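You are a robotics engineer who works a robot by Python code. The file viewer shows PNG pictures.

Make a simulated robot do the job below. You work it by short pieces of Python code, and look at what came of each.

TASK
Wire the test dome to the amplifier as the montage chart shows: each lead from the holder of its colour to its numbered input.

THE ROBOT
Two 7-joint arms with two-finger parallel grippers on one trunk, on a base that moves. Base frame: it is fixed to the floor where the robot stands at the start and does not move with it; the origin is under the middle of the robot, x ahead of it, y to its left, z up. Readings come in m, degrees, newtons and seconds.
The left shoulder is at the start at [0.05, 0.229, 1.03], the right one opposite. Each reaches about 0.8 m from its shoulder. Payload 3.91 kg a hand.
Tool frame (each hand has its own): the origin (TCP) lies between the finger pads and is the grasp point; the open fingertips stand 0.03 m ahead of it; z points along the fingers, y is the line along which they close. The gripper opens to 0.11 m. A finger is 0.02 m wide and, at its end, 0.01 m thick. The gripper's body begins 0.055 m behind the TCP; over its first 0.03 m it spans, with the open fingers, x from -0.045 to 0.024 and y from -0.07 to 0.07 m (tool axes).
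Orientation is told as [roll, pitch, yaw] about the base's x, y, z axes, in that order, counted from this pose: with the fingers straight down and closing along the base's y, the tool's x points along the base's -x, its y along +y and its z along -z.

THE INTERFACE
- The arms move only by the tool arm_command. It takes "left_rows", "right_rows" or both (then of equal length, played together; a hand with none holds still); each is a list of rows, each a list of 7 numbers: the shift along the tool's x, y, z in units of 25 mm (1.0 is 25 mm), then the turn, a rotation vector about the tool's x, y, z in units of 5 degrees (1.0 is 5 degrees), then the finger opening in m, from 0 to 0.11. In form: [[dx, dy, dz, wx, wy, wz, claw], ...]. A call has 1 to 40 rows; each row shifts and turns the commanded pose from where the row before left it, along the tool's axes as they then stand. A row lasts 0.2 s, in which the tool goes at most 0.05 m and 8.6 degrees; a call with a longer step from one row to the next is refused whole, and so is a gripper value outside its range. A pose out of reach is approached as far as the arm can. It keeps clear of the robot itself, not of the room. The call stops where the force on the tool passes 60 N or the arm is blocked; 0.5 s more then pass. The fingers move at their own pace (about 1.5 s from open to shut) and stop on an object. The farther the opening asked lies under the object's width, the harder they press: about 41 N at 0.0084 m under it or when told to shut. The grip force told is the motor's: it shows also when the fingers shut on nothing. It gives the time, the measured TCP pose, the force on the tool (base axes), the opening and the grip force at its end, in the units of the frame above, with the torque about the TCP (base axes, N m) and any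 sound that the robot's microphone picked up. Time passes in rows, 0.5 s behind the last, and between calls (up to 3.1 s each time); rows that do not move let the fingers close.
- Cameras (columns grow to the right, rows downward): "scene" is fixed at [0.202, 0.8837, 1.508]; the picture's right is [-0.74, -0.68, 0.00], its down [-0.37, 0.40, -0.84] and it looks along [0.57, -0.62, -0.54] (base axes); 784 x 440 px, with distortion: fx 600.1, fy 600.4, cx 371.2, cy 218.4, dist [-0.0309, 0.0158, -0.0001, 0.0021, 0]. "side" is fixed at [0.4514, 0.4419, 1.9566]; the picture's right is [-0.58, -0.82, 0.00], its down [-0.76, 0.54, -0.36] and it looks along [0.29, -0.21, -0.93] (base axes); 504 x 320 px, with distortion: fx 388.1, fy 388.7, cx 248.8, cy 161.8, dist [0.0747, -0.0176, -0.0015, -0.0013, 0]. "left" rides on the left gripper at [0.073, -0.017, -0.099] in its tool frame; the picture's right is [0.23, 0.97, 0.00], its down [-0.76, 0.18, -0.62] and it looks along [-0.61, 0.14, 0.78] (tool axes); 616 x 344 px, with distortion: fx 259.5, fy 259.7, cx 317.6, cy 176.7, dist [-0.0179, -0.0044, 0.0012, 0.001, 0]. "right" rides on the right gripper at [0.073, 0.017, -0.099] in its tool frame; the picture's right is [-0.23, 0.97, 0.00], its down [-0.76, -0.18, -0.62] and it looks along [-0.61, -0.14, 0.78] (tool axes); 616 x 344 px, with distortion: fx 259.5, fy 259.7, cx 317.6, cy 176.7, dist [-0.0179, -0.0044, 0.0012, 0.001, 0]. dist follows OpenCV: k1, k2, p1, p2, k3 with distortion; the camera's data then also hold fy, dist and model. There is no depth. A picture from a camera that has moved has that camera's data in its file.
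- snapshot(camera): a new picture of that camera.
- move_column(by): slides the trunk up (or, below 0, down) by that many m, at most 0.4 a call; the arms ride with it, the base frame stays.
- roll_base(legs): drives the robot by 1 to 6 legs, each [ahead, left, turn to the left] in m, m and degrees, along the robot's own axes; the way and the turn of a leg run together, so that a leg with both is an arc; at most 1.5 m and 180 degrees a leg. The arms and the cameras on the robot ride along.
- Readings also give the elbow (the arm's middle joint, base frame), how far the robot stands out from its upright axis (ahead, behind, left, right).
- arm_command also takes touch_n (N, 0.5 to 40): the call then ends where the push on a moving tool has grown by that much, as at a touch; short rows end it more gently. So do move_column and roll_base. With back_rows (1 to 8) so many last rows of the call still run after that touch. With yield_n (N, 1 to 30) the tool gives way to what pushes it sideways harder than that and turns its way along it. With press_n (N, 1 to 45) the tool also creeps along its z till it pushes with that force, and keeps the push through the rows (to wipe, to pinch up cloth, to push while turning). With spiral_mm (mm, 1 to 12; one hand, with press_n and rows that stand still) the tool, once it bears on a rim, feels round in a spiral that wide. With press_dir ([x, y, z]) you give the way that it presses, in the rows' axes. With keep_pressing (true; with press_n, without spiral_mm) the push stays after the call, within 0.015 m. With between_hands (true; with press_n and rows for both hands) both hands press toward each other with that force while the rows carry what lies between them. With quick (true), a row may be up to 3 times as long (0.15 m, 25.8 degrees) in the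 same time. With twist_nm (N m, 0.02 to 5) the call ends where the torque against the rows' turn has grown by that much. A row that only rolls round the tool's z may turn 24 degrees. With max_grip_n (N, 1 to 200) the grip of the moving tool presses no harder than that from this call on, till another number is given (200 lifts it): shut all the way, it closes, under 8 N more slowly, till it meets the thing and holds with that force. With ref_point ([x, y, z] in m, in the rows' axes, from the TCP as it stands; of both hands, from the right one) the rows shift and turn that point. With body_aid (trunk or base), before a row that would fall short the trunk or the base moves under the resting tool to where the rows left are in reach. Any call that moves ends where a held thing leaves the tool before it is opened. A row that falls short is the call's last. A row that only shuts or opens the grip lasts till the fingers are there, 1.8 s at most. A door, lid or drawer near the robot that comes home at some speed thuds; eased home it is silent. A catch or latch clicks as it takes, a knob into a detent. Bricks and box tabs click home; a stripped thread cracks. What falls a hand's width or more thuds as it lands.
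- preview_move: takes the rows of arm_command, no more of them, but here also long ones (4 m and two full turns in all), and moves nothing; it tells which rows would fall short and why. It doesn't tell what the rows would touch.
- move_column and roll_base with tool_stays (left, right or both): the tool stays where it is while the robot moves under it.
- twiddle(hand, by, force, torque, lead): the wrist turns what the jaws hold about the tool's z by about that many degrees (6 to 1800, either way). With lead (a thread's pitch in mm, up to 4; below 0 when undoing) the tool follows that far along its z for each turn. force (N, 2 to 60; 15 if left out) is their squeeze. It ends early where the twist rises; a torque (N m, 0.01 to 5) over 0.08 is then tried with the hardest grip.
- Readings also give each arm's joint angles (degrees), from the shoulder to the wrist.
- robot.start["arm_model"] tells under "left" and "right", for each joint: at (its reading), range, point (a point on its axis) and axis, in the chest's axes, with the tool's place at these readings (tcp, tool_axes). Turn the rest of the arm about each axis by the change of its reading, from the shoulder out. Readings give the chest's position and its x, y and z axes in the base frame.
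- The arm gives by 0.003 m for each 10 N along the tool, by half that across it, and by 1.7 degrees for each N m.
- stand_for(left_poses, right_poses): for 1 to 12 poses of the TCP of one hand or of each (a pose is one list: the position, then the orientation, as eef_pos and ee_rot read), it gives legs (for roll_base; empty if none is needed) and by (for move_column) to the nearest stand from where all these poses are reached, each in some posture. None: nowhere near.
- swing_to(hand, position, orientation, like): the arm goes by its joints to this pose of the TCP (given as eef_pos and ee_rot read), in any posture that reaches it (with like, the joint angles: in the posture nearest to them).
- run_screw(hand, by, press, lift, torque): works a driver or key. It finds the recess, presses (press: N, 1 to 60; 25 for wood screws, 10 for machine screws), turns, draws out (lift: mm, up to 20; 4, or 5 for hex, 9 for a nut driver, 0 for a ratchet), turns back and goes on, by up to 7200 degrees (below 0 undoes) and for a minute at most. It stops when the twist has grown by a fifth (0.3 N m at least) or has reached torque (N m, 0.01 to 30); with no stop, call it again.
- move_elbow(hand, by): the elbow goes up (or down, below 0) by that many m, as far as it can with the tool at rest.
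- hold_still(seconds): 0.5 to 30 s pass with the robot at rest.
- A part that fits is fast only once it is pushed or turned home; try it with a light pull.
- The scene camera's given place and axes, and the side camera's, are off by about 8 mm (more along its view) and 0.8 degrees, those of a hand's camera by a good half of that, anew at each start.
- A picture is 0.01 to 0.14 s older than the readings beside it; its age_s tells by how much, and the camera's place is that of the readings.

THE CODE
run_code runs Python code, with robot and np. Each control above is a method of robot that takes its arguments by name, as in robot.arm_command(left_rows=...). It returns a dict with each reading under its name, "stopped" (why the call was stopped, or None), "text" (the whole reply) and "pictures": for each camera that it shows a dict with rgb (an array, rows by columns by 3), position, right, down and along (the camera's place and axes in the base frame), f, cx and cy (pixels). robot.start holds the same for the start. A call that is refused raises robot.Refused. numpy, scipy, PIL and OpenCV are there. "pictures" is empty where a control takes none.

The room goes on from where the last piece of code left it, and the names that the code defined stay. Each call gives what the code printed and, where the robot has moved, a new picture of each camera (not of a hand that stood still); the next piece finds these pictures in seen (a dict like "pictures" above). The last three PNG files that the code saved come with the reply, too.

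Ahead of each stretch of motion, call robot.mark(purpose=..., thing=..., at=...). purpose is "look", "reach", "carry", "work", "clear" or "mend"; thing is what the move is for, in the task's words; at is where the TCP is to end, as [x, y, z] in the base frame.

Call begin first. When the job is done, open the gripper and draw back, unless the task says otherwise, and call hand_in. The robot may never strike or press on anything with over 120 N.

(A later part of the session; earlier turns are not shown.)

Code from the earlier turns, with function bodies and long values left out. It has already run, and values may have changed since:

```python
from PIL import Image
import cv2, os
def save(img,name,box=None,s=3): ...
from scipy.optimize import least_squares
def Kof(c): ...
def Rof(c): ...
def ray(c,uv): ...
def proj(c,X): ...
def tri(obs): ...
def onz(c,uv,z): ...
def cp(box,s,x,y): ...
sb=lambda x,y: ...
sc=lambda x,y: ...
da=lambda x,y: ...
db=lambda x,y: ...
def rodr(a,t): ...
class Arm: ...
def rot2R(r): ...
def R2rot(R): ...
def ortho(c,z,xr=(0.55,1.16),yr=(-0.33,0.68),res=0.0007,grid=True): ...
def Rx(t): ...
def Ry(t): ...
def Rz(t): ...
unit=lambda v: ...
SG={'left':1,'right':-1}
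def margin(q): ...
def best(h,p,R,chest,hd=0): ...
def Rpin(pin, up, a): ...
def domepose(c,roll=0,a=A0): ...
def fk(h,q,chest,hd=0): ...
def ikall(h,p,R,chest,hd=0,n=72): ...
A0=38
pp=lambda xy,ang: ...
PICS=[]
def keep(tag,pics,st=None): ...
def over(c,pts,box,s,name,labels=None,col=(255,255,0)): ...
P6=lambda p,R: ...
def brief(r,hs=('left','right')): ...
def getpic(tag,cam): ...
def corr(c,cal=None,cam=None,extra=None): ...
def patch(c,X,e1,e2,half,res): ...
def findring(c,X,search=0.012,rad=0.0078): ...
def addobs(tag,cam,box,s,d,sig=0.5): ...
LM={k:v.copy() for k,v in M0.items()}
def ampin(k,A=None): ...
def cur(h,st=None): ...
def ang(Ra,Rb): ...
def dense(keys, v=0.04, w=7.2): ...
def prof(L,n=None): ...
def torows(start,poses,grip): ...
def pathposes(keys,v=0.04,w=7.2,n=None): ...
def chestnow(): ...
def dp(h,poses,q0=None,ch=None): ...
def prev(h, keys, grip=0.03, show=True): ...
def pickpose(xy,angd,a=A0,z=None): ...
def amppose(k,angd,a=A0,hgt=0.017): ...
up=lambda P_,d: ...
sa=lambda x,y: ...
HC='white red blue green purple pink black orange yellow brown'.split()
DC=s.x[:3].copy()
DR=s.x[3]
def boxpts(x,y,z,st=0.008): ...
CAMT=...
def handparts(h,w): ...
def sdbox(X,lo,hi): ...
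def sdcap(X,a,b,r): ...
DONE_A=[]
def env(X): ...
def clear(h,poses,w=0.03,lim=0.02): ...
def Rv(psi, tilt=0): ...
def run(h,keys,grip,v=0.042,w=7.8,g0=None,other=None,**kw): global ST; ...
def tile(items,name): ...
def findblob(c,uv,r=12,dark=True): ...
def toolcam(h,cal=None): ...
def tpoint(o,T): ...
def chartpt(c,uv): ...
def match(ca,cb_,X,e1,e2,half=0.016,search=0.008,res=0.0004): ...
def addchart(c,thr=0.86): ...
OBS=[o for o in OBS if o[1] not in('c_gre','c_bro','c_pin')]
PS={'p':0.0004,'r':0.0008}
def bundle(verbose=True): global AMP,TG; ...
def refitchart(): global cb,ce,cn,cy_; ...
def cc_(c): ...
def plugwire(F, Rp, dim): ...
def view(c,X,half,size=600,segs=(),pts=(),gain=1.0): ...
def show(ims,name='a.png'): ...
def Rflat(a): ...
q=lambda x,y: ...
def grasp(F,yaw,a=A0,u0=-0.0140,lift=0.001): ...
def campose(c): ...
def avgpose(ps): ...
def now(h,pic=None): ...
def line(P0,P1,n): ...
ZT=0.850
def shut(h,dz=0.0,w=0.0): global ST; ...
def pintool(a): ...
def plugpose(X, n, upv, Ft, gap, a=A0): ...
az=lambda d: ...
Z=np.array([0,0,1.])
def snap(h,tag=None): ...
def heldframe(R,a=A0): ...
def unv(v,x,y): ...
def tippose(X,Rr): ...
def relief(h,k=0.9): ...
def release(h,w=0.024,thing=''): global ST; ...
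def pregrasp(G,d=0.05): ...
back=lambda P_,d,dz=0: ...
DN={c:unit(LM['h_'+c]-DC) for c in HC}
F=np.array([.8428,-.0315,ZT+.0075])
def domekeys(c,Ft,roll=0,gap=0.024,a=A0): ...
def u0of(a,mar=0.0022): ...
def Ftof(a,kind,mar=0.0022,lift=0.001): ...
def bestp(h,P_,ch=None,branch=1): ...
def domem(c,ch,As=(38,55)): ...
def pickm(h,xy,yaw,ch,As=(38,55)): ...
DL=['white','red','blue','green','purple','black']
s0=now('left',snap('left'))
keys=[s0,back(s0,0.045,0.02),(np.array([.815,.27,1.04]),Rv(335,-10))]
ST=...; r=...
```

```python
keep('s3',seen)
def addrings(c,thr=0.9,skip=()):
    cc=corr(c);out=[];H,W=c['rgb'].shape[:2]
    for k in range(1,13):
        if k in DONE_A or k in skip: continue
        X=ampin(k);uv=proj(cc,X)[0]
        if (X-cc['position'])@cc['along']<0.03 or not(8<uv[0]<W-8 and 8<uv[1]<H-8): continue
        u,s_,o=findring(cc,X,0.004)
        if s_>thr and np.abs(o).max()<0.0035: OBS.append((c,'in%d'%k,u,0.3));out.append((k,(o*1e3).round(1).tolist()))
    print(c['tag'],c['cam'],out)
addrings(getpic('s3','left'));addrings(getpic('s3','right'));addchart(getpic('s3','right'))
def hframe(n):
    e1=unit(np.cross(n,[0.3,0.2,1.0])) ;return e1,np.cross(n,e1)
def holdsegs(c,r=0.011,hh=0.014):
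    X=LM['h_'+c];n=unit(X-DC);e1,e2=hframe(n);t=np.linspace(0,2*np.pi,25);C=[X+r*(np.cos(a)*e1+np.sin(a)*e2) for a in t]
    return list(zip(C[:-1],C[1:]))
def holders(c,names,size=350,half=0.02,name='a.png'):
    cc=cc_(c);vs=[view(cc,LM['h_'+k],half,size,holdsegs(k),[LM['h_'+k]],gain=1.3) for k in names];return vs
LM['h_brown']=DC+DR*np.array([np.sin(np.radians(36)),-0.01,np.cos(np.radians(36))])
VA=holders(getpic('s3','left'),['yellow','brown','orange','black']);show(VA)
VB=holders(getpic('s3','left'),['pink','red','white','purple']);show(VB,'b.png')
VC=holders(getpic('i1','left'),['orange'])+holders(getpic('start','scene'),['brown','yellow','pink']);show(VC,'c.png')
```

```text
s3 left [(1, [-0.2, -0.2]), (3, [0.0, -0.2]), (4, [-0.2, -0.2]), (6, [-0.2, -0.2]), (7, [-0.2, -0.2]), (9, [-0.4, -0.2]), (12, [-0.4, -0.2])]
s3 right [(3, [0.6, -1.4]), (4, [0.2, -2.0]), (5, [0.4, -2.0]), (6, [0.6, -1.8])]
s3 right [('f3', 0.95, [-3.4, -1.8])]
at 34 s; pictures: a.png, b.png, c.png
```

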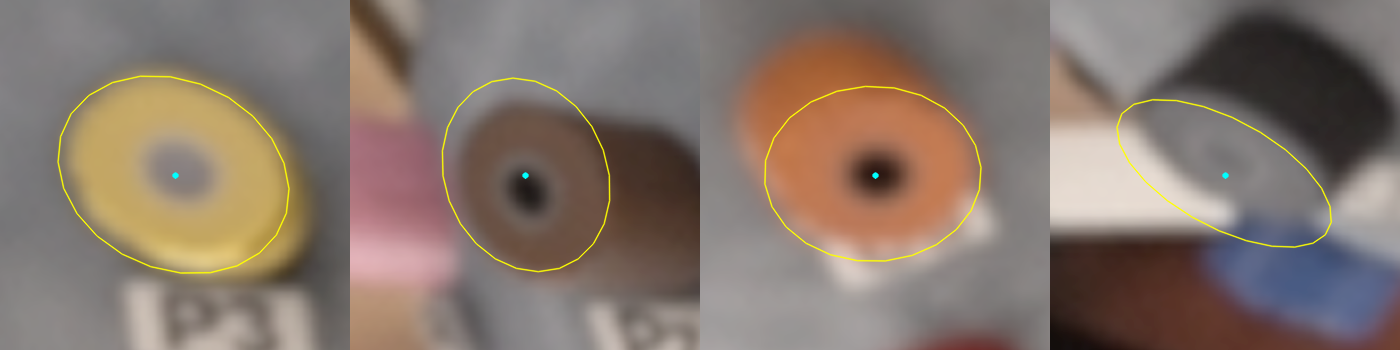

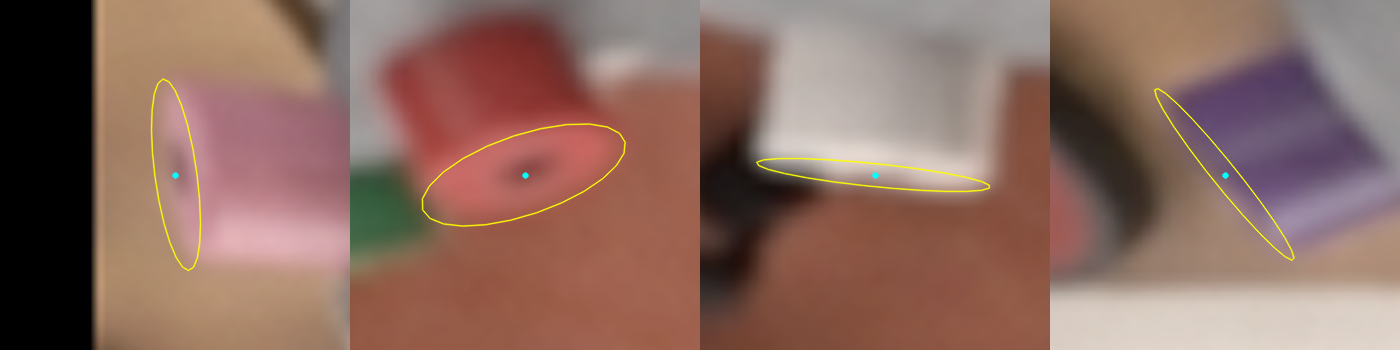

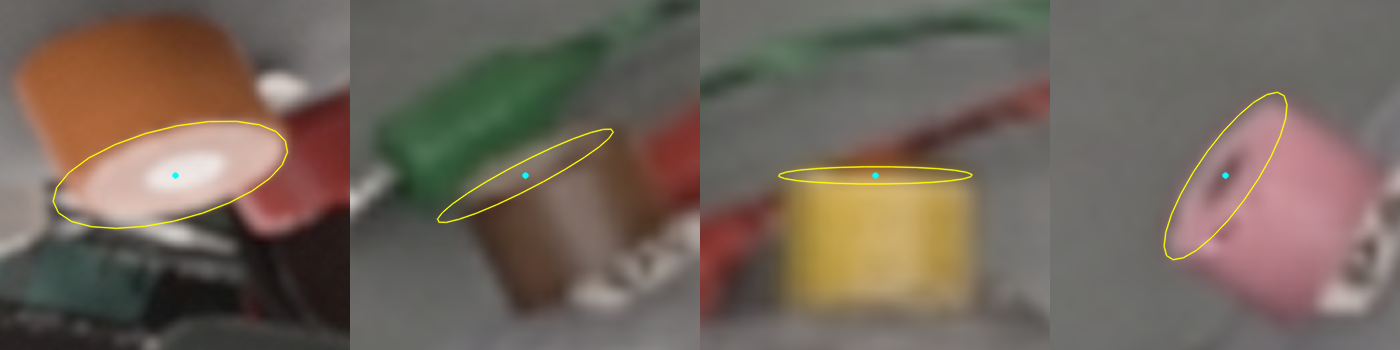

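```python
c=getpic('s3','left')
for v,k,xy,sg_ in [(VA[0],'yellow',(181,170),.4),(VA[1],'brown',(177,192),.4),(VA[2],'orange',(176,175),.4),(VA[3],'black',(180,162),1.),(VB[0],'pink',(178,170),.6),(VB[1],'red',(176,171),.5)]: OBS.append((c,'h_'+k,unv(v,*xy),sg_))
OBS.append((getpic('i1','left'),'h_orange',unv(VC[0],184,172),.6));OBS.append((getpic('start','scene'),'h_brown',unv(VC[1],177,175),1.0))
PS.update(p=0.0005,r=0.001)
bundle(1)
POL=dict(white=(36,180),red=(48,225),blue=(48,135),green=(66,180),purple=(42,90),pink=(45,45),black=(0,0),orange=(42,270),yellow=(45,315),brown=(36,0))
def fitdome():
    global DC,DR,DN,HX
    def mod(x):
        pol=dict(white=x[5],red=x[6],blue=x[6],green=x[7],purple=x[8],orange=x[8],pink=x[9],yellow=x[9],brown=x[10],black=0)
        return {c:np.sin(np.radians(pol[c]))*az(POL[c][1]+x[4])+np.cos(np.radians(pol[c]))*Z for c in HC}
    def f(x):
        n=mod(x);return np.r_[np.concatenate([(x[:3]+x[3]*n[c]-LM['h_'+c])/0.0004 for c in HC]),(x[5:]-[36,48,66,42,45,36])/1.5]
    s=least_squares(f,np.r_[DC,DR,-1,36,48,66,42,45,36]);x=s.x;DC=x[:3];DR=x[3];DN=mod(x);HX={c:DC+DR*DN[c] for c in HC}
    print(x.round(4),{c:((LM['h_'+c]-HX[c])*1e3).round(1).tolist() for c in HC})
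fitdome()
def domekeys(c,Ft,roll=0,gap=0.024,a=A0):
    n=DN[c];upv=rodr(n,np.radians(roll))@(Z if c!='black' else np.array([-1.,0,0]));return plugpose(HX[c],n,upv,Ft,gap,a)
for a in (42,50,58):
    print(a,[int(min(bestp('left',domekeys('red',Ftof(a,'thick'),roll,gap,a))[0] for gap in(0,.04))) for roll in(-45,-30,-15,0,15,30)],bestp('left',grasp(F,-89,a,u0of(a)))[0])
```

```text
scene [  3.1 -10.2  -7.7] [-0.02  0.27 -0.17] sd [1.6 2.  1.5]
side [ -3.3  -3.5 -12.1] [0.19 0.04 0.19] sd [2.9 3.2 1.7]
left [0.7 2.3 8.5] [0.4  0.29 0.03] sd [0.2 0.6 0.6]
right [2.  1.  2.2] [-0.19 -0.03  0.06] sd [0.2 0.6 0.7]
amp [0.6817 0.3264 0.894  0.0045 0.04   0.0421] [0.0003 0.0003 0.0006] TG [ 0.0096  0.0292  0.0006  0.0223 -0.0636  0.0255  0.0464] cost 51/833
tool left 11 rms 0.55 tip [-0.9 -1.6] 
[ 0.6927  0.5407  0.8828  0.1018 -1.2023 36.0898 48.1326 66.1614 42.1491 45.3738 34.4013] {'white': [-0.1, 0.0, 0.1], 'red': [-0.1, -0.1, 0.0], 'blue': [-0.1, -0.0, 0.1], 'green': [-0.1, -0.0, 0.1], 'purple': [0.5, -0.4, -0.3], 'pink': [0.4, -0.3, 0.5], 'black': [-0.6, 0.1, 0.4], 'orange': [0.1, 0.0, -0.2], 'yellow': [0.3, -0.0, -0.2], 'brown': [-0.3, 0.8, -0.4]}
42 [15, 18, 17, 16, 15, -1] 24.28496172422227
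50 [16, 21, 24, 23, 22, -1] 22.230539409959725
58 [13, 18, 23, 29, 28, 27] 19.19821013519378
at 34 s; pictures: none, as the robot has not moved
```

```python
a=52;F=np.array([.8428,-.0315,ZT+.0075]);G=grasp(F,-89,a,u0of(a));pre=pregrasp(G)
s0=now('left');keys=[s0,(np.array([.81,.13,1.03]),Rv(305,12)),pre]
e=domekeys('red',Ftof(a,'thick'),0,0.024,a)
def redcarry(G,e): return [G,(G[0]+[0,0.02,0.08],G[1]),(np.array([.85,.23,1.04]),Rv(320,10)),(np.array([.79,.42,1.07]),Rv(10,0)),(e[0]+0.03*DN['red']+[0.02,0,0.04],e[1]),e]
k2=keys+redcarry(G,e);ok=prev('left',k2);print(clear('left',pathposes(k2),0.028,0.03))
if ok:
    robot.mark(purpose='reach',thing="red lead's electrode",at=[float(x) for x in G[0]])
    run('left',keys,0.028)
```

```text
rows 40 | own: margin 22 step 11 end [ 104.   77. -113.  116.  -88.   82.   65.] | every row is in reach
tip-table 10@14 tip-hold 28@39
t 37.0 stopped None chest [0.3654, 0.0299, 1.2292]
left [0.8439, 0.0137, 0.9291] [-0.1, 38.2, 91.0] F [0.0, -0.5, -0.4] M [0.0, 0.0, 0.0] w 0.0276 0.0 q [70.4, 3.4, -89.0, 67.6, -79.5, 55.0, -50.7]
{"left joints allow a turn about the tool's z of": [120.0, -270.0]}
off [ 1.9 -0.5 -1.5] 0.22 rows 14
at 37 s; pictures: scene, left, side
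```

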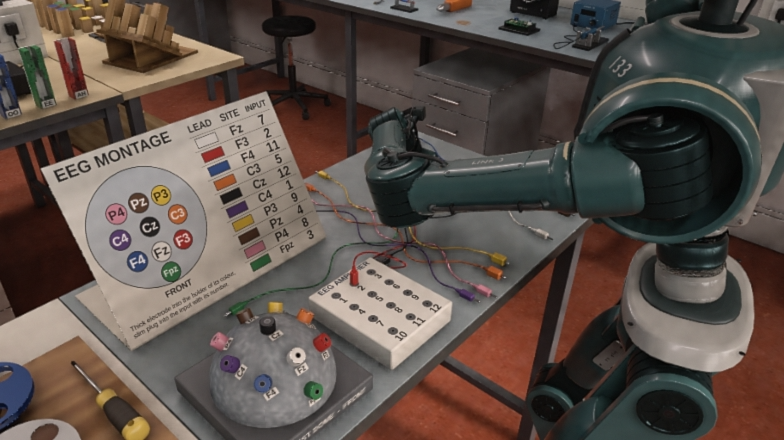

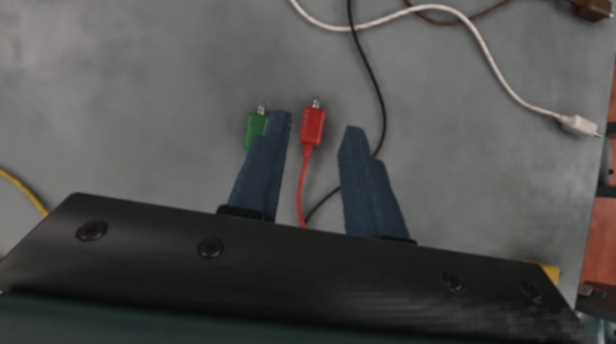

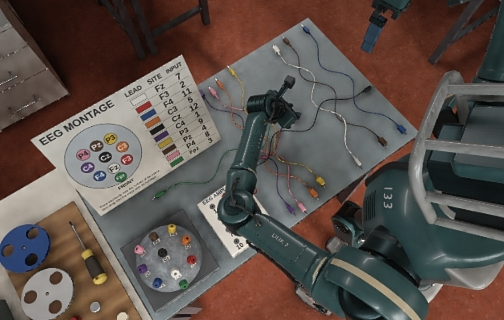

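```python
from scipy.optimize import minimize
DIM={'slim':(0.024,0.0105,0.0105,0.013),'thick':(0.024,0.0145,0.0145,0.010)}
def plugpts(dim,rr=0.0015):
    L,W,H,Lp=dim;S=np.array([v for v in np.array(np.meshgrid([-1,0,1],[-1,0,1],[-1,0,1])).reshape(3,-1).T if v.any()],float);S/=np.linalg.norm(S,axis=1)[:,None]
    box=np.concatenate([np.array([u,a*(W/2-rr),b*(H/2-rr)])+rr*S for u in(-rr,-L+rr) for a in(-1,1) for b in(-1,1)])
    t=np.linspace(0,2*np.pi,12,endpoint=False);ring=lambda u,r:np.stack([np.full(12,u),r*np.cos(t),r*np.sin(t)],1)
    return box,np.concatenate([ring(-L,0.0042),ring(-L-0.012,0.0021)])
def fitplug(c,F,yaw,kind,size=260,half=0.032,mode='col',grid=0.006,free=()):
    dim=DIM[kind];F=np.array([F[0],F[1],ZT+dim[2]/2]);cen=F-0.012*az(yaw);im,M=view(c,cen,half,size)
    lab=cv2.cvtColor(im,cv2.COLOR_RGB2LAB).astype(np.float32);lab[...,0]*={'col':0.15,'lum':1.0}[mode]
    def sil(x):
        d=list(dim);z=0
        for i,k in enumerate(free):
            if k=='L': d[0]=dim[0]+x[3+i]*1e-3
            if k=='W': d[1]=d[2]=dim[1]+x[3+i]*1e-3
        Rp=Rflat(yaw+x[2]*2);C=cen+[x[0]*1e-3,x[1]*1e-3,(d[2]-dim[2])/2];Fx=C+Rp@[d[0]/2,0,0];m=np.zeros((size,size),np.uint8)
        for Pn in plugpts(d):
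            uv=proj(c,Fx+Pn@Rp.T)*M[0,0]+M[:,2];cv2.fillConvexPoly(m,cv2.convexHull(np.round(uv*16).astype(np.int32)),255,cv2.LINE_AA,4)
        return cv2.GaussianBlur(m.astype(np.float32)/255,(0,0),M[0,0]*0.7),Fx,d
    x=np.zeros(3+len(free))
    for it in range(3):
        m=sil(x)[0];core=cv2.erode((m>.9).astype(np.uint8),np.ones((9,9)))>0;near=cv2.dilate((m>.1).astype(np.uint8),np.ones((41,41)))>0
        bg=np.median(lab[near&(m<.02)],0);dd=np.linalg.norm(lab[core]-bg,axis=1);fg=np.median(lab[core][dd>=np.percentile(dd,30)],0)
        al=np.clip((lab-bg)@(fg-bg)/((fg-bg)@(fg-bg))*1.25-0.05,0,1)
        f=lambda x:-(sil(x)[0]*(al-0.5)).sum()
        if it==0:
            g=grid*1e3;x[:3]=min(([i,j,k] for i in np.linspace(-g,g,5) for j in np.linspace(-g,g,5) for k in(-5,0,5)),key=lambda v:f(np.r_[v,x[3:]]))
        x=minimize(f,x,method='Nelder-Mead',options=dict(initial_simplex=np.r_[[x],x+np.eye(len(x))*1.0],xatol=.03,fatol=.3)).x
    _,Fx,d=sil(x);y2=yaw+x[2]*2;print('fit',Fx,'yaw %.1f'%y2,'moved',((Fx-F)*1e3).round(1),np.round(d,4) if free else '')
    return Fx,y2,view(c,Fx-0.012*az(y2),half,500,plugwire(Fx,Rflat(y2),d),gain=1.25)
def handcam(h,c):
    # camera placed by the mean of the two pose readings
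    p,R=now(h,c);d=dict(c);d['cam']=h;d['position']=p+R@CAMT[h][0];d['right'],d['down'],d['along']=(R@CAMT[h][1]).T;return corr(d)
cl=handcam('left',seen['left'])
F1,y1,v1=fitplug(cl,F,-89,'thick');F2,y2,v2=fitplug(cl,F,-89,'thick',free='LW')
F3,y3,v3=fitplug(cc_(getpic('p1','left')),[.8436,.472],91,'slim',free='LW')
show([v1,v2,v3])
```

```text
fit [ 0.8427 -0.0305  0.8572] yaw -89.1 moved [-0.1  1.   0. ] 
fit [ 0.8427 -0.0307  0.8572] yaw -89.2 moved [-0.1  0.8 -0.1] [0.0243 0.0143 0.0143 0.01  ]
fit [0.843  0.4713 0.8555] yaw 90.0 moved [-0.6 -0.7  0.2] [0.0247 0.011  0.011  0.013 ]
at 37 s; pictures: a.png
```

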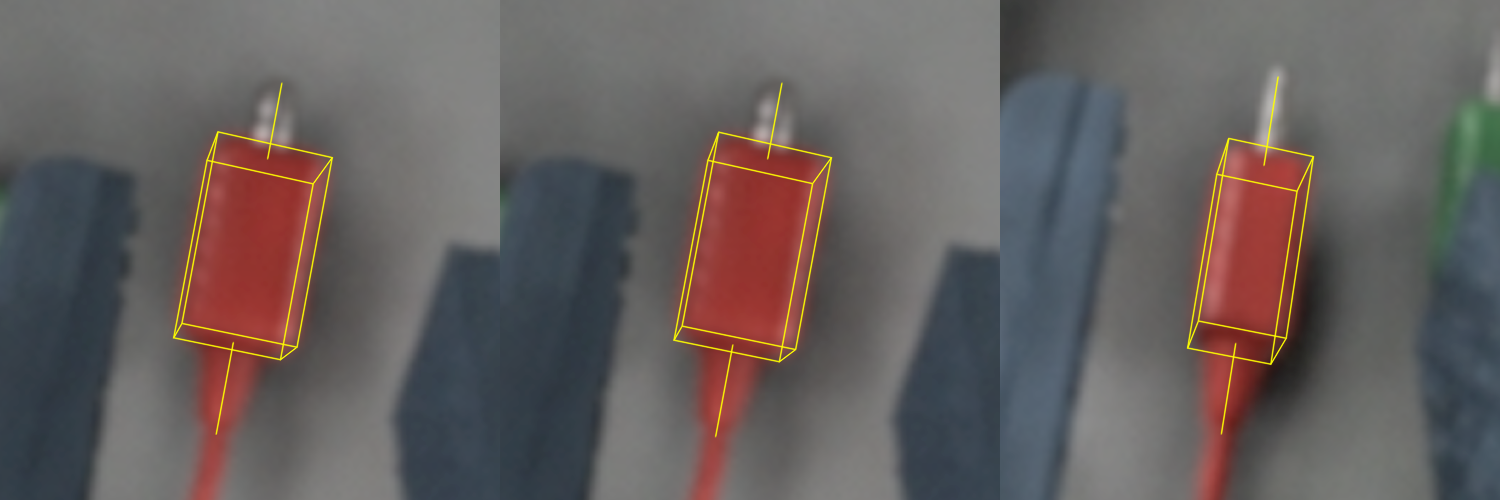

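```python
DIM={'slim':(0.024,0.0103,0.0103,0.013),'thick':(0.024,0.014,0.014,0.009)}
HELD={}
def L3(v): return [round(float(x),4) for x in v]
def pick(h,F,yaw,kind,a,opn,thing,mar=0.0025,lift=0.0012,pic=None):
    global ST
    G=grasp(F,yaw,a,u0of(a,mar),lift);s0=now(h,pic)
    mid=(G[0]+[0,0,0.016]-0.003*az(yaw),G[1]);po=pathposes([s0,mid,G],v=0.012,w=4)
    cl_=clear(h,po,opn,0.012);print('clear:',cl_)
    robot.mark(purpose='reach',thing=thing,at=L3(G[0]))
    rows=torows(s0,po,opn)+[[0,0,0,0,0,0,opn],[0,0,0,0,0,0,0.0]]
    r=robot.arm_command(**{h+'_rows':rows});ST=r;brief(r,[h])
    c=snap(h);G1=now(h,c);Fw=np.array([F[0],F[1],ZT+DIM[kind][2]/2]);Ft=G1[1].T@(Fw-G1[0])
    pin=G1[1].T@az(yaw);aa=np.degrees(np.arctan2(pin[0],pin[2]))
    print('Ft',(Ft*1e3).round(1),'planned',(Ftof(a,kind,mar,lift)*1e3).round(1),'a %.1f'%aa);Ft[1]=0
    HELD[h]=dict(Ft=Ft,a=aa,kind=kind,G=G1,pic=c,F=Fw,yaw=yaw)
    return (not r['stopped']) and abs(ST[h+'_width']-DIM[kind][1])<0.002
def held(h,c,size=500,half=0.03):
    H=HELD[h];p,R=now(h,c);Fw=p+R@H['Ft'];return Fw,plugwire(Fw,heldframe(R,H['a']),DIM[H['kind']])
ok=pick('left',F1,y1,'thick',52,0.028,"red lead's electrode")
H=HELD['left'];e=domekeys('red',H['Ft'],0,0.022,H['a']);keys=redcarry(H['G'],e)
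if ok and prev('left',keys,0.0):
    robot.mark(purpose='carry',thing="red lead's electrode to holder F3",at=L3(e[0]-0.022*DN['red']))
    run('left',keys,0.0,v=0.035)
```

```text
clear: tip-table 1@6
t 39.2 stopped None chest [0.3653, 0.0299, 1.2292]
left [0.8425, -0.0007, 0.8812] [-0.1, 38.0, 90.6] F [-0.4, -1.4, 0.8] M [0.04, 0.03, -0.02] w 0.0138 41.3 q [65.5, -1.1, -90.2, 59.7, -80.2, 52.5, -56.0]
{'left_mean force': [0.2, 0.11, -0.08], 'right_mean force': [-0.28, 0.01, 0.0], "left joints allow a turn about the tool's z of": [110.0, -260.0]}
Ft [ 8.1 -0.4 36.8] planned [ 7.9  0.  36.3] a 52.0
rows 26 | own: margin 25 step 10 end [ 104.   77. -113.  116.  -88.   82.   65.] | every row is in reach
t 45.0 stopped None chest [0.3656, 0.0299, 1.2333]
left [0.6194, 0.4706, 1.0046] [-0.6, -3.9, -135.8] F [-0.6, 0.1, -0.4] M [-0.01, -0.01, -0.02] w 0.0138 40.6 q [97.5, 77.9, -105.8, 116.5, -89.0, 83.7, 66.2]
{"left joints allow a turn about the tool's z of": [230.0, -100.0]}
off [-2.7 -2.4  1.9] 0.7 rows 26
at 45 s; pictures: scene, left, side
```

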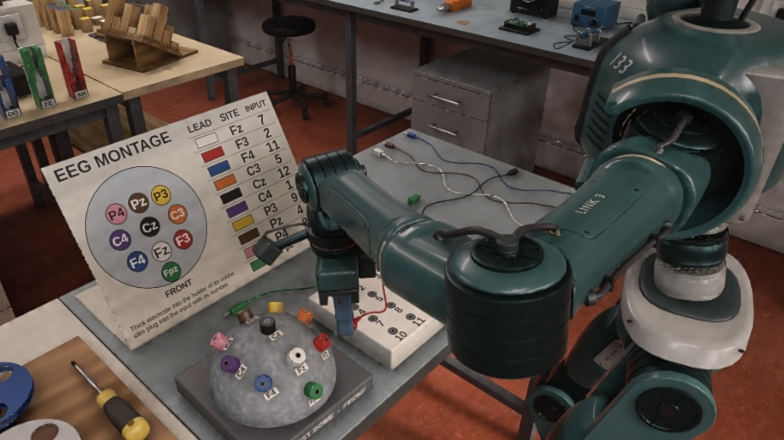

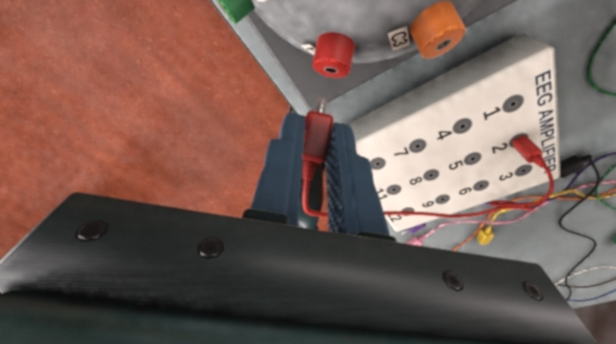

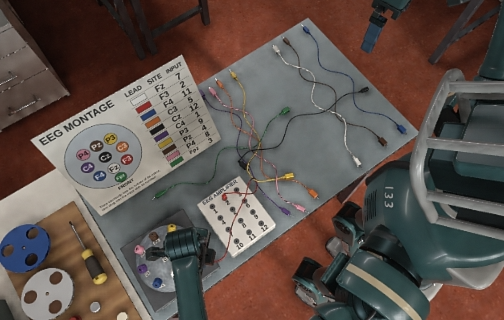

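```python
keep('d1',seen)
save(seen['side']['rgb'],'a.png',(150,60,370,280),6)
save(seen['left']['rgb'],'b.png',(380,60,616,310),5)
cR=snap('right','d1');save(cR['rgb'],'c.png',(190,0,616,190),3.6)
```

```text
at 45 s; pictures: a.png, b.png, c.png
```

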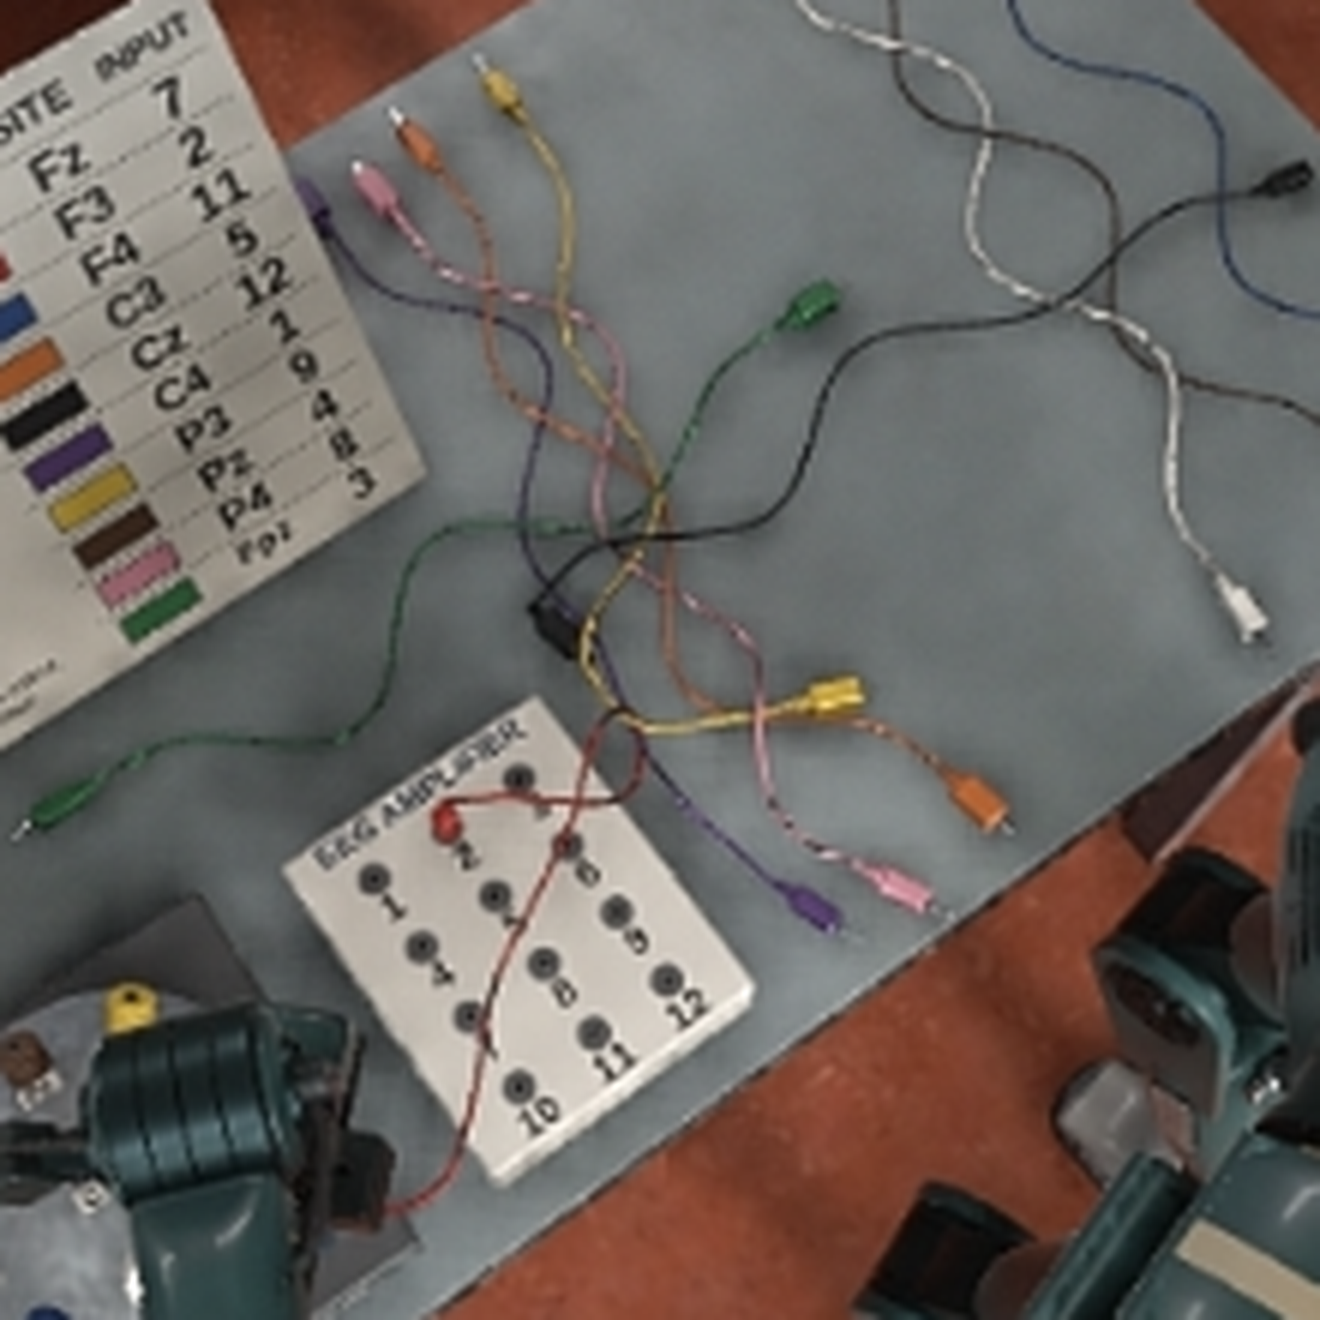

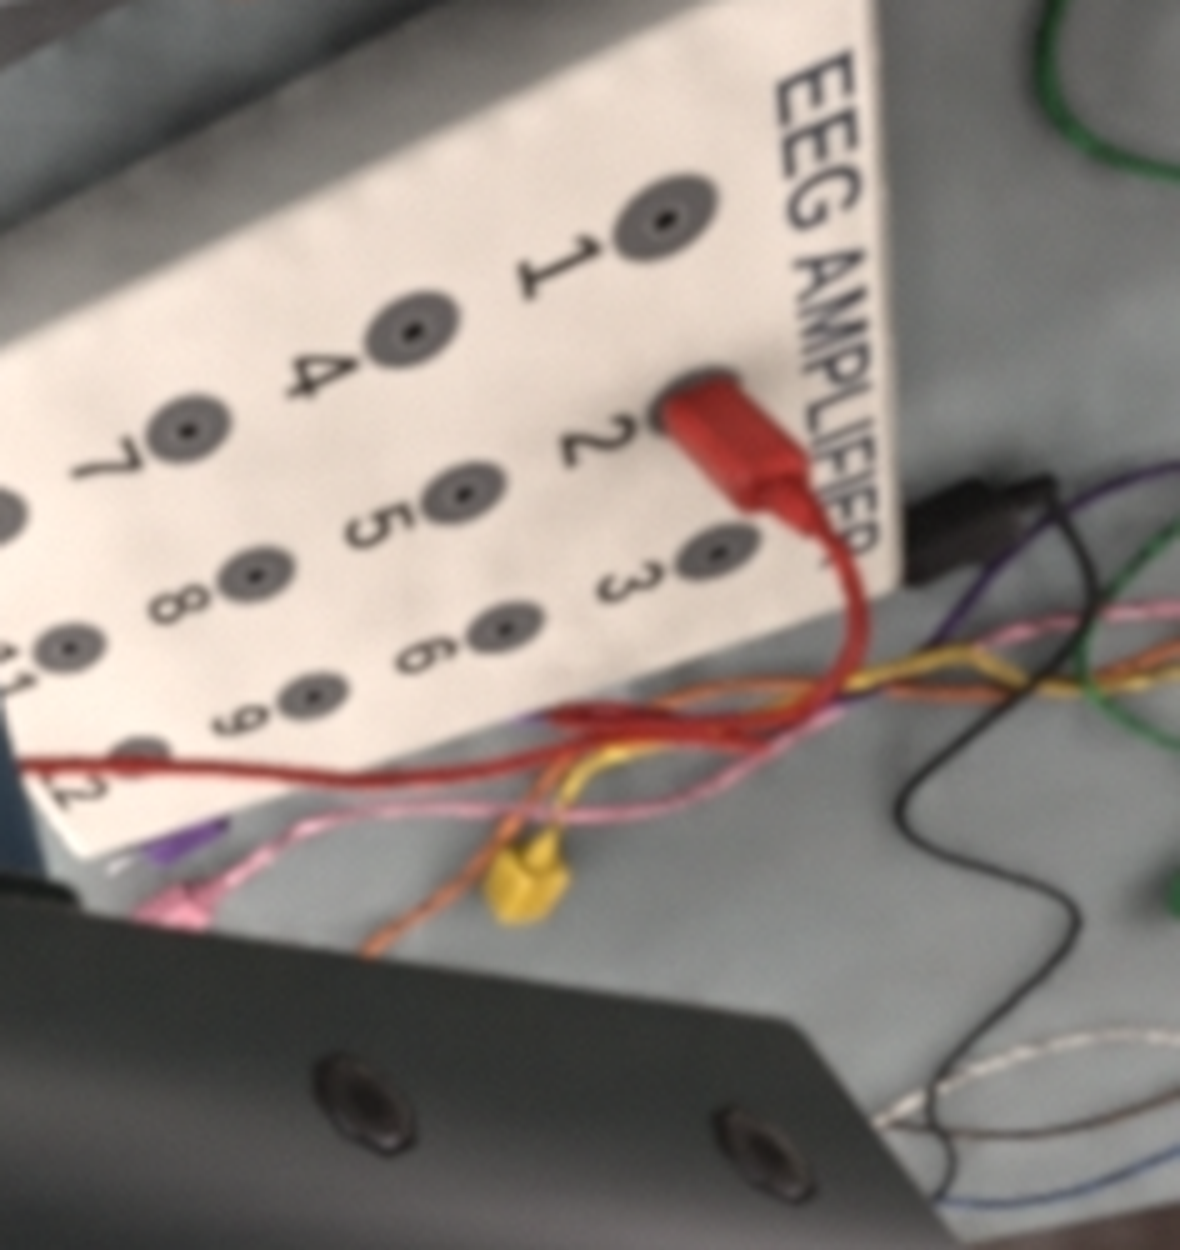

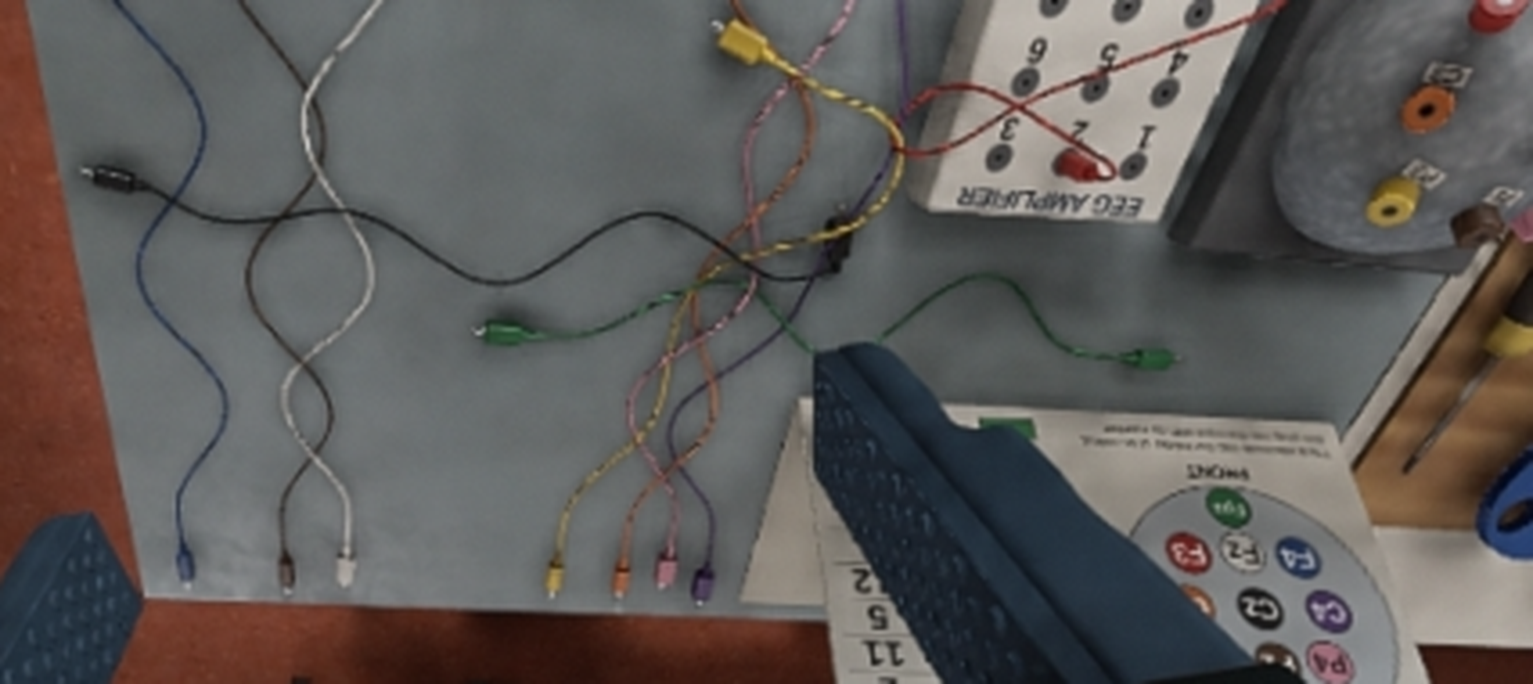

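```python
def campos(h,C,R): return np.array(C)-R@CAMT[h][0],R
lk=campos('right',[.82,.06,1.17],Rv(95,22))
keys=[now('right',cR),lk];print(lk[0],clear('right',pathposes(keys),0.11,0.05))
if prev('right',keys,0.11):
    robot.mark(purpose='look',thing='crossings of the leads',at=L3(lk[0]))
    run('right',keys,0.11)
```

```text
[0.8052 0.028  1.0509] 
rows 17 | own: margin 14 step 8 end [ 116.   45. -123.  115.  -71.   50.  -20.] | every row is in reach
t 48.7 stopped None chest [0.3655, 0.0299, 1.2335]
right [0.8068, 0.0274, 1.0472] [-0.2, 22.2, -85.2] F [0.5, -0.7, -0.5] M [0.0, -0.01, 0.0] w 0.11 0.0 q [118.1, 43.9, -126.3, 115.0, -69.0, 46.7, -21.2]
{"right joints allow a turn about the tool's z of": [200.0, -150.0]}
off [ 1.6 -0.6 -3.7] 0.3 rows 16
at 49 s; pictures: scene, right, side
```

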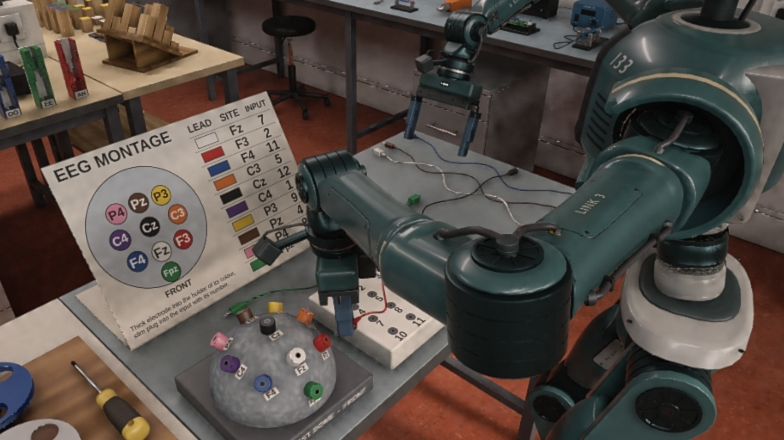

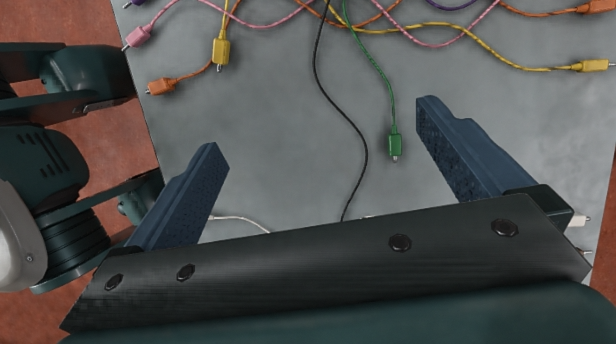

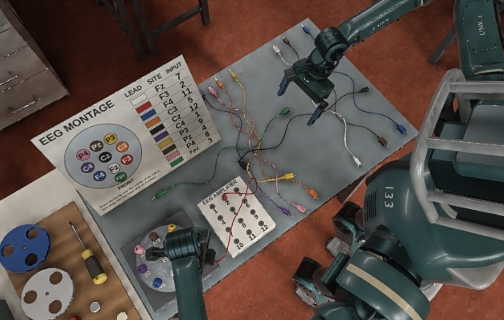

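```python
keep('k1',{'right':seen['right']})
lk=campos('right',[.82,.11,1.16],Rv(100,42))
keys=[now('right'),lk];print(lk[0],clear('right',pathposes(keys),0.11,0.05))
robot.mark(purpose='look',thing='crossings of the leads',at=L3(lk[0]))
run('right',keys,0.11)
def avgsnap(h,n=6,tag=None):
    cs_=[snap(h) for i in range(n)];c=cs_[0];c['rgb']=np.mean([x['rgb'].astype(float) for x in cs_],0).round().astype(np.uint8)
    if tag: keep(tag,{h:c});return PICS[-1]
    return c
c=avgsnap('right',6,'k2')
save(c['rgb'],'a.png',(130,10,400,200),5.5)
save(c['rgb'],'b.png',(330,30,616,200),5.2)
```

```text
[0.8007 0.1188 1.0376] 
t 50.0 stopped None chest [0.3655, 0.0302, 1.2335]
right [0.7979, 0.1208, 1.0398] [-0.1, 41.6, -79.9] F [0.4, 0.4, 0.2] M [-0.02, 0.0, -0.01] w 0.11 0.1 q [102.5, 39.1, -115.2, 108.6, -64.1, 32.4, -31.9]
{"right joints allow a turn about the tool's z of": [260.0, -140.0]}
off [-2.8  2.   2.2] 0.44 rows 5
at 50 s; pictures: scene, right, side, a.png, b.png
```

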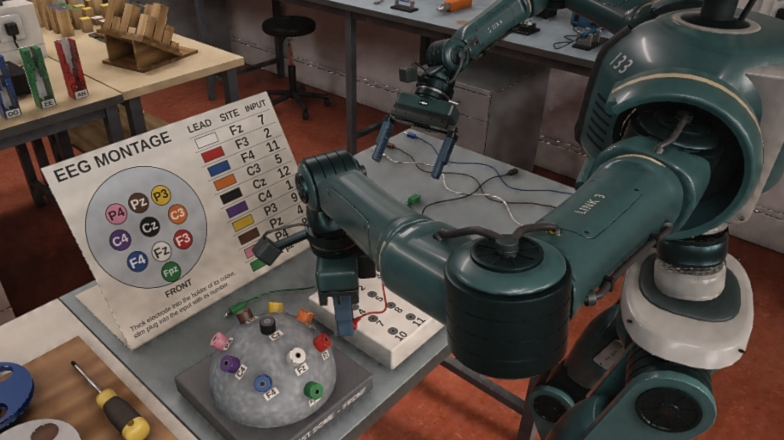

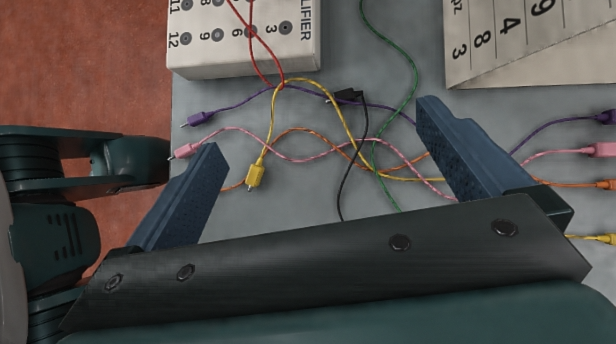

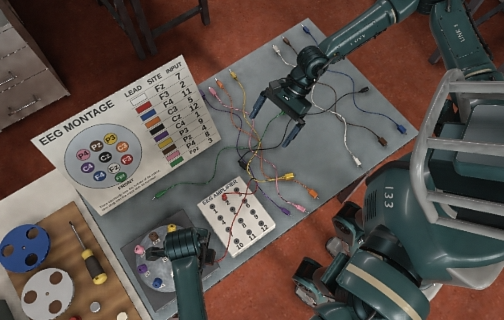

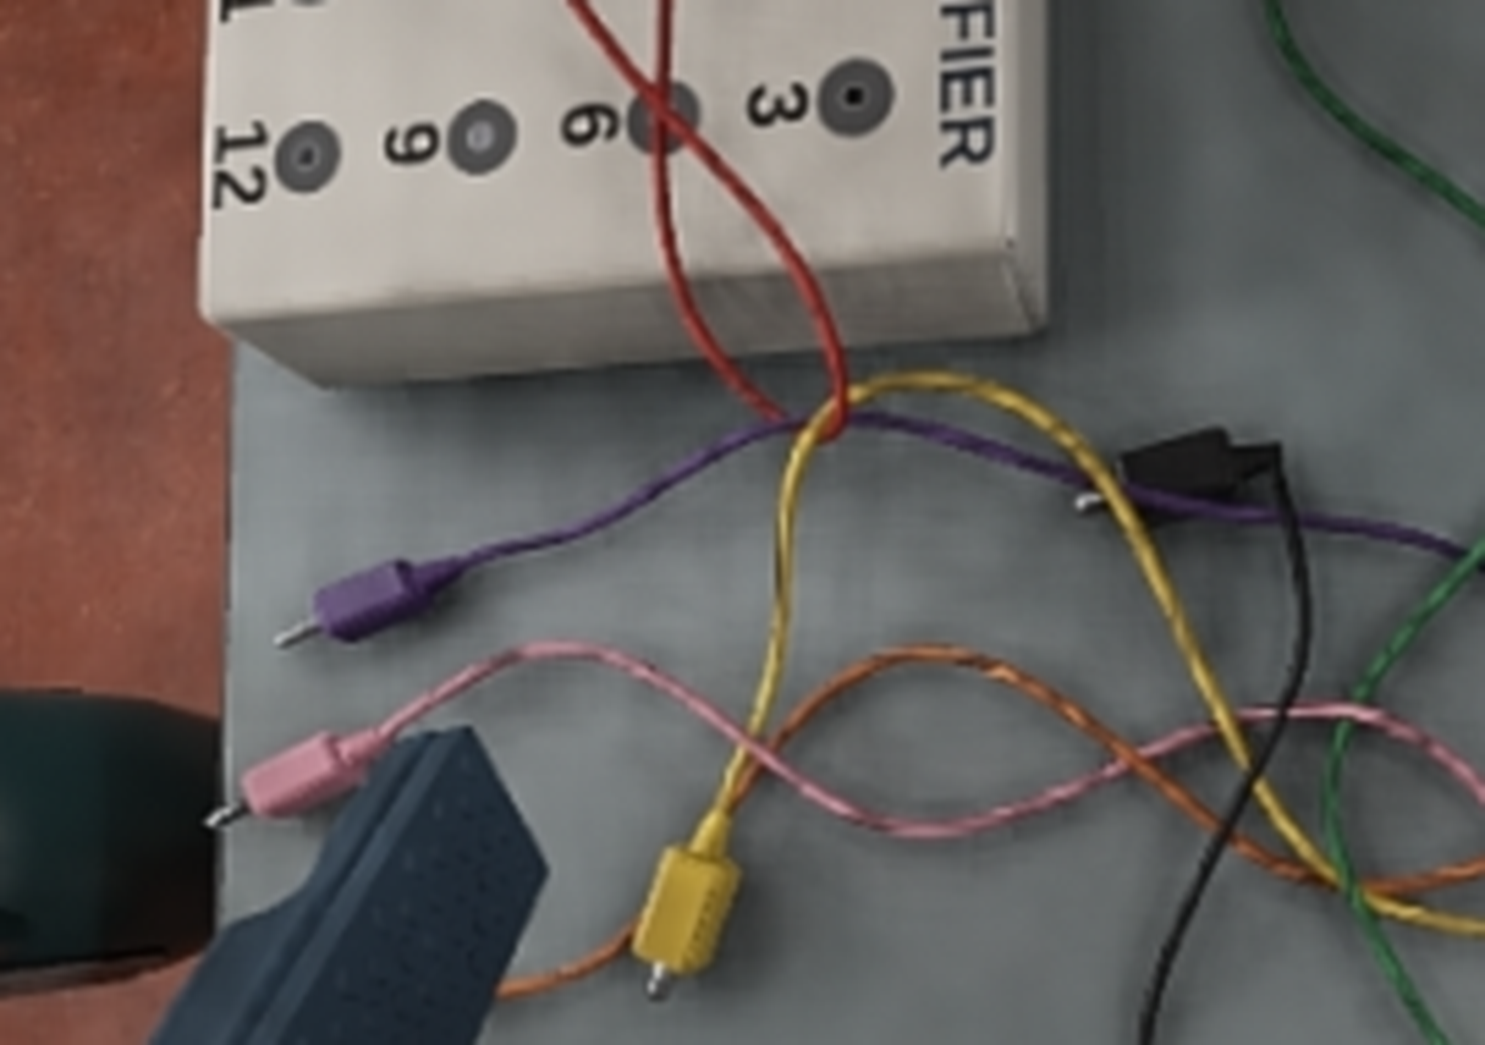

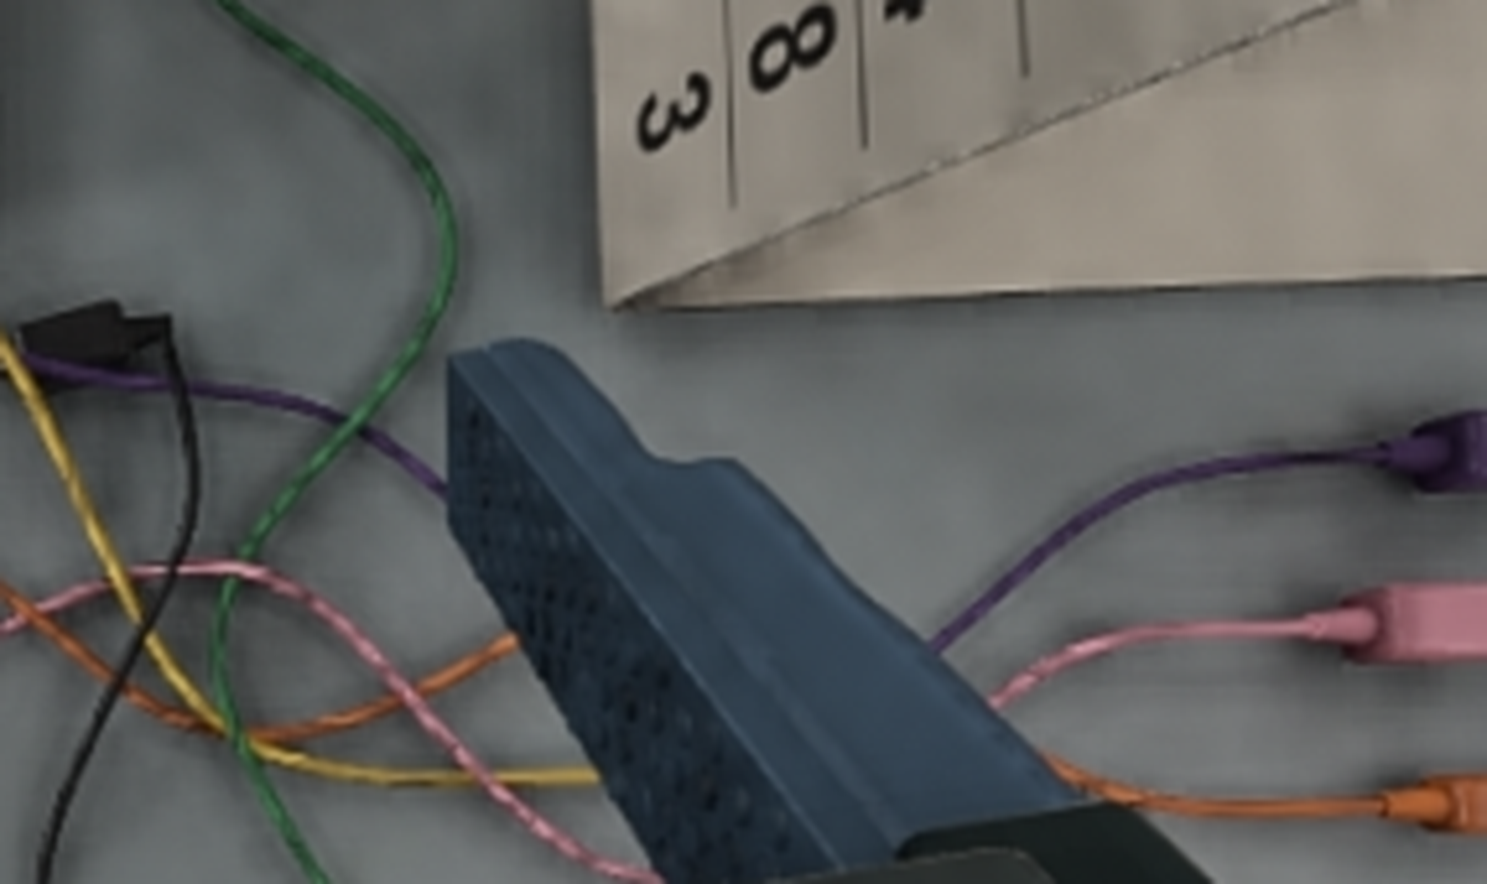

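```python
save(getpic('k1','right')['rgb'],'a.png',(300,0,616,90),4.8)
c=avgsnap('scene',10);c2=avgsnap('side',10)
save(c['rgb'],'b.png',(370,125,560,235),8)
Image.fromarray(np.concatenate([ortho(corr(getpic(t,'right')),ZT+.002,(0.66,1.05),(-0.3,-0.05),0.0005,False) for t in('s1','s2','d1')],1)).save('c.png')
```

```text
at 50 s; pictures: a.png, b.png, c.png
```

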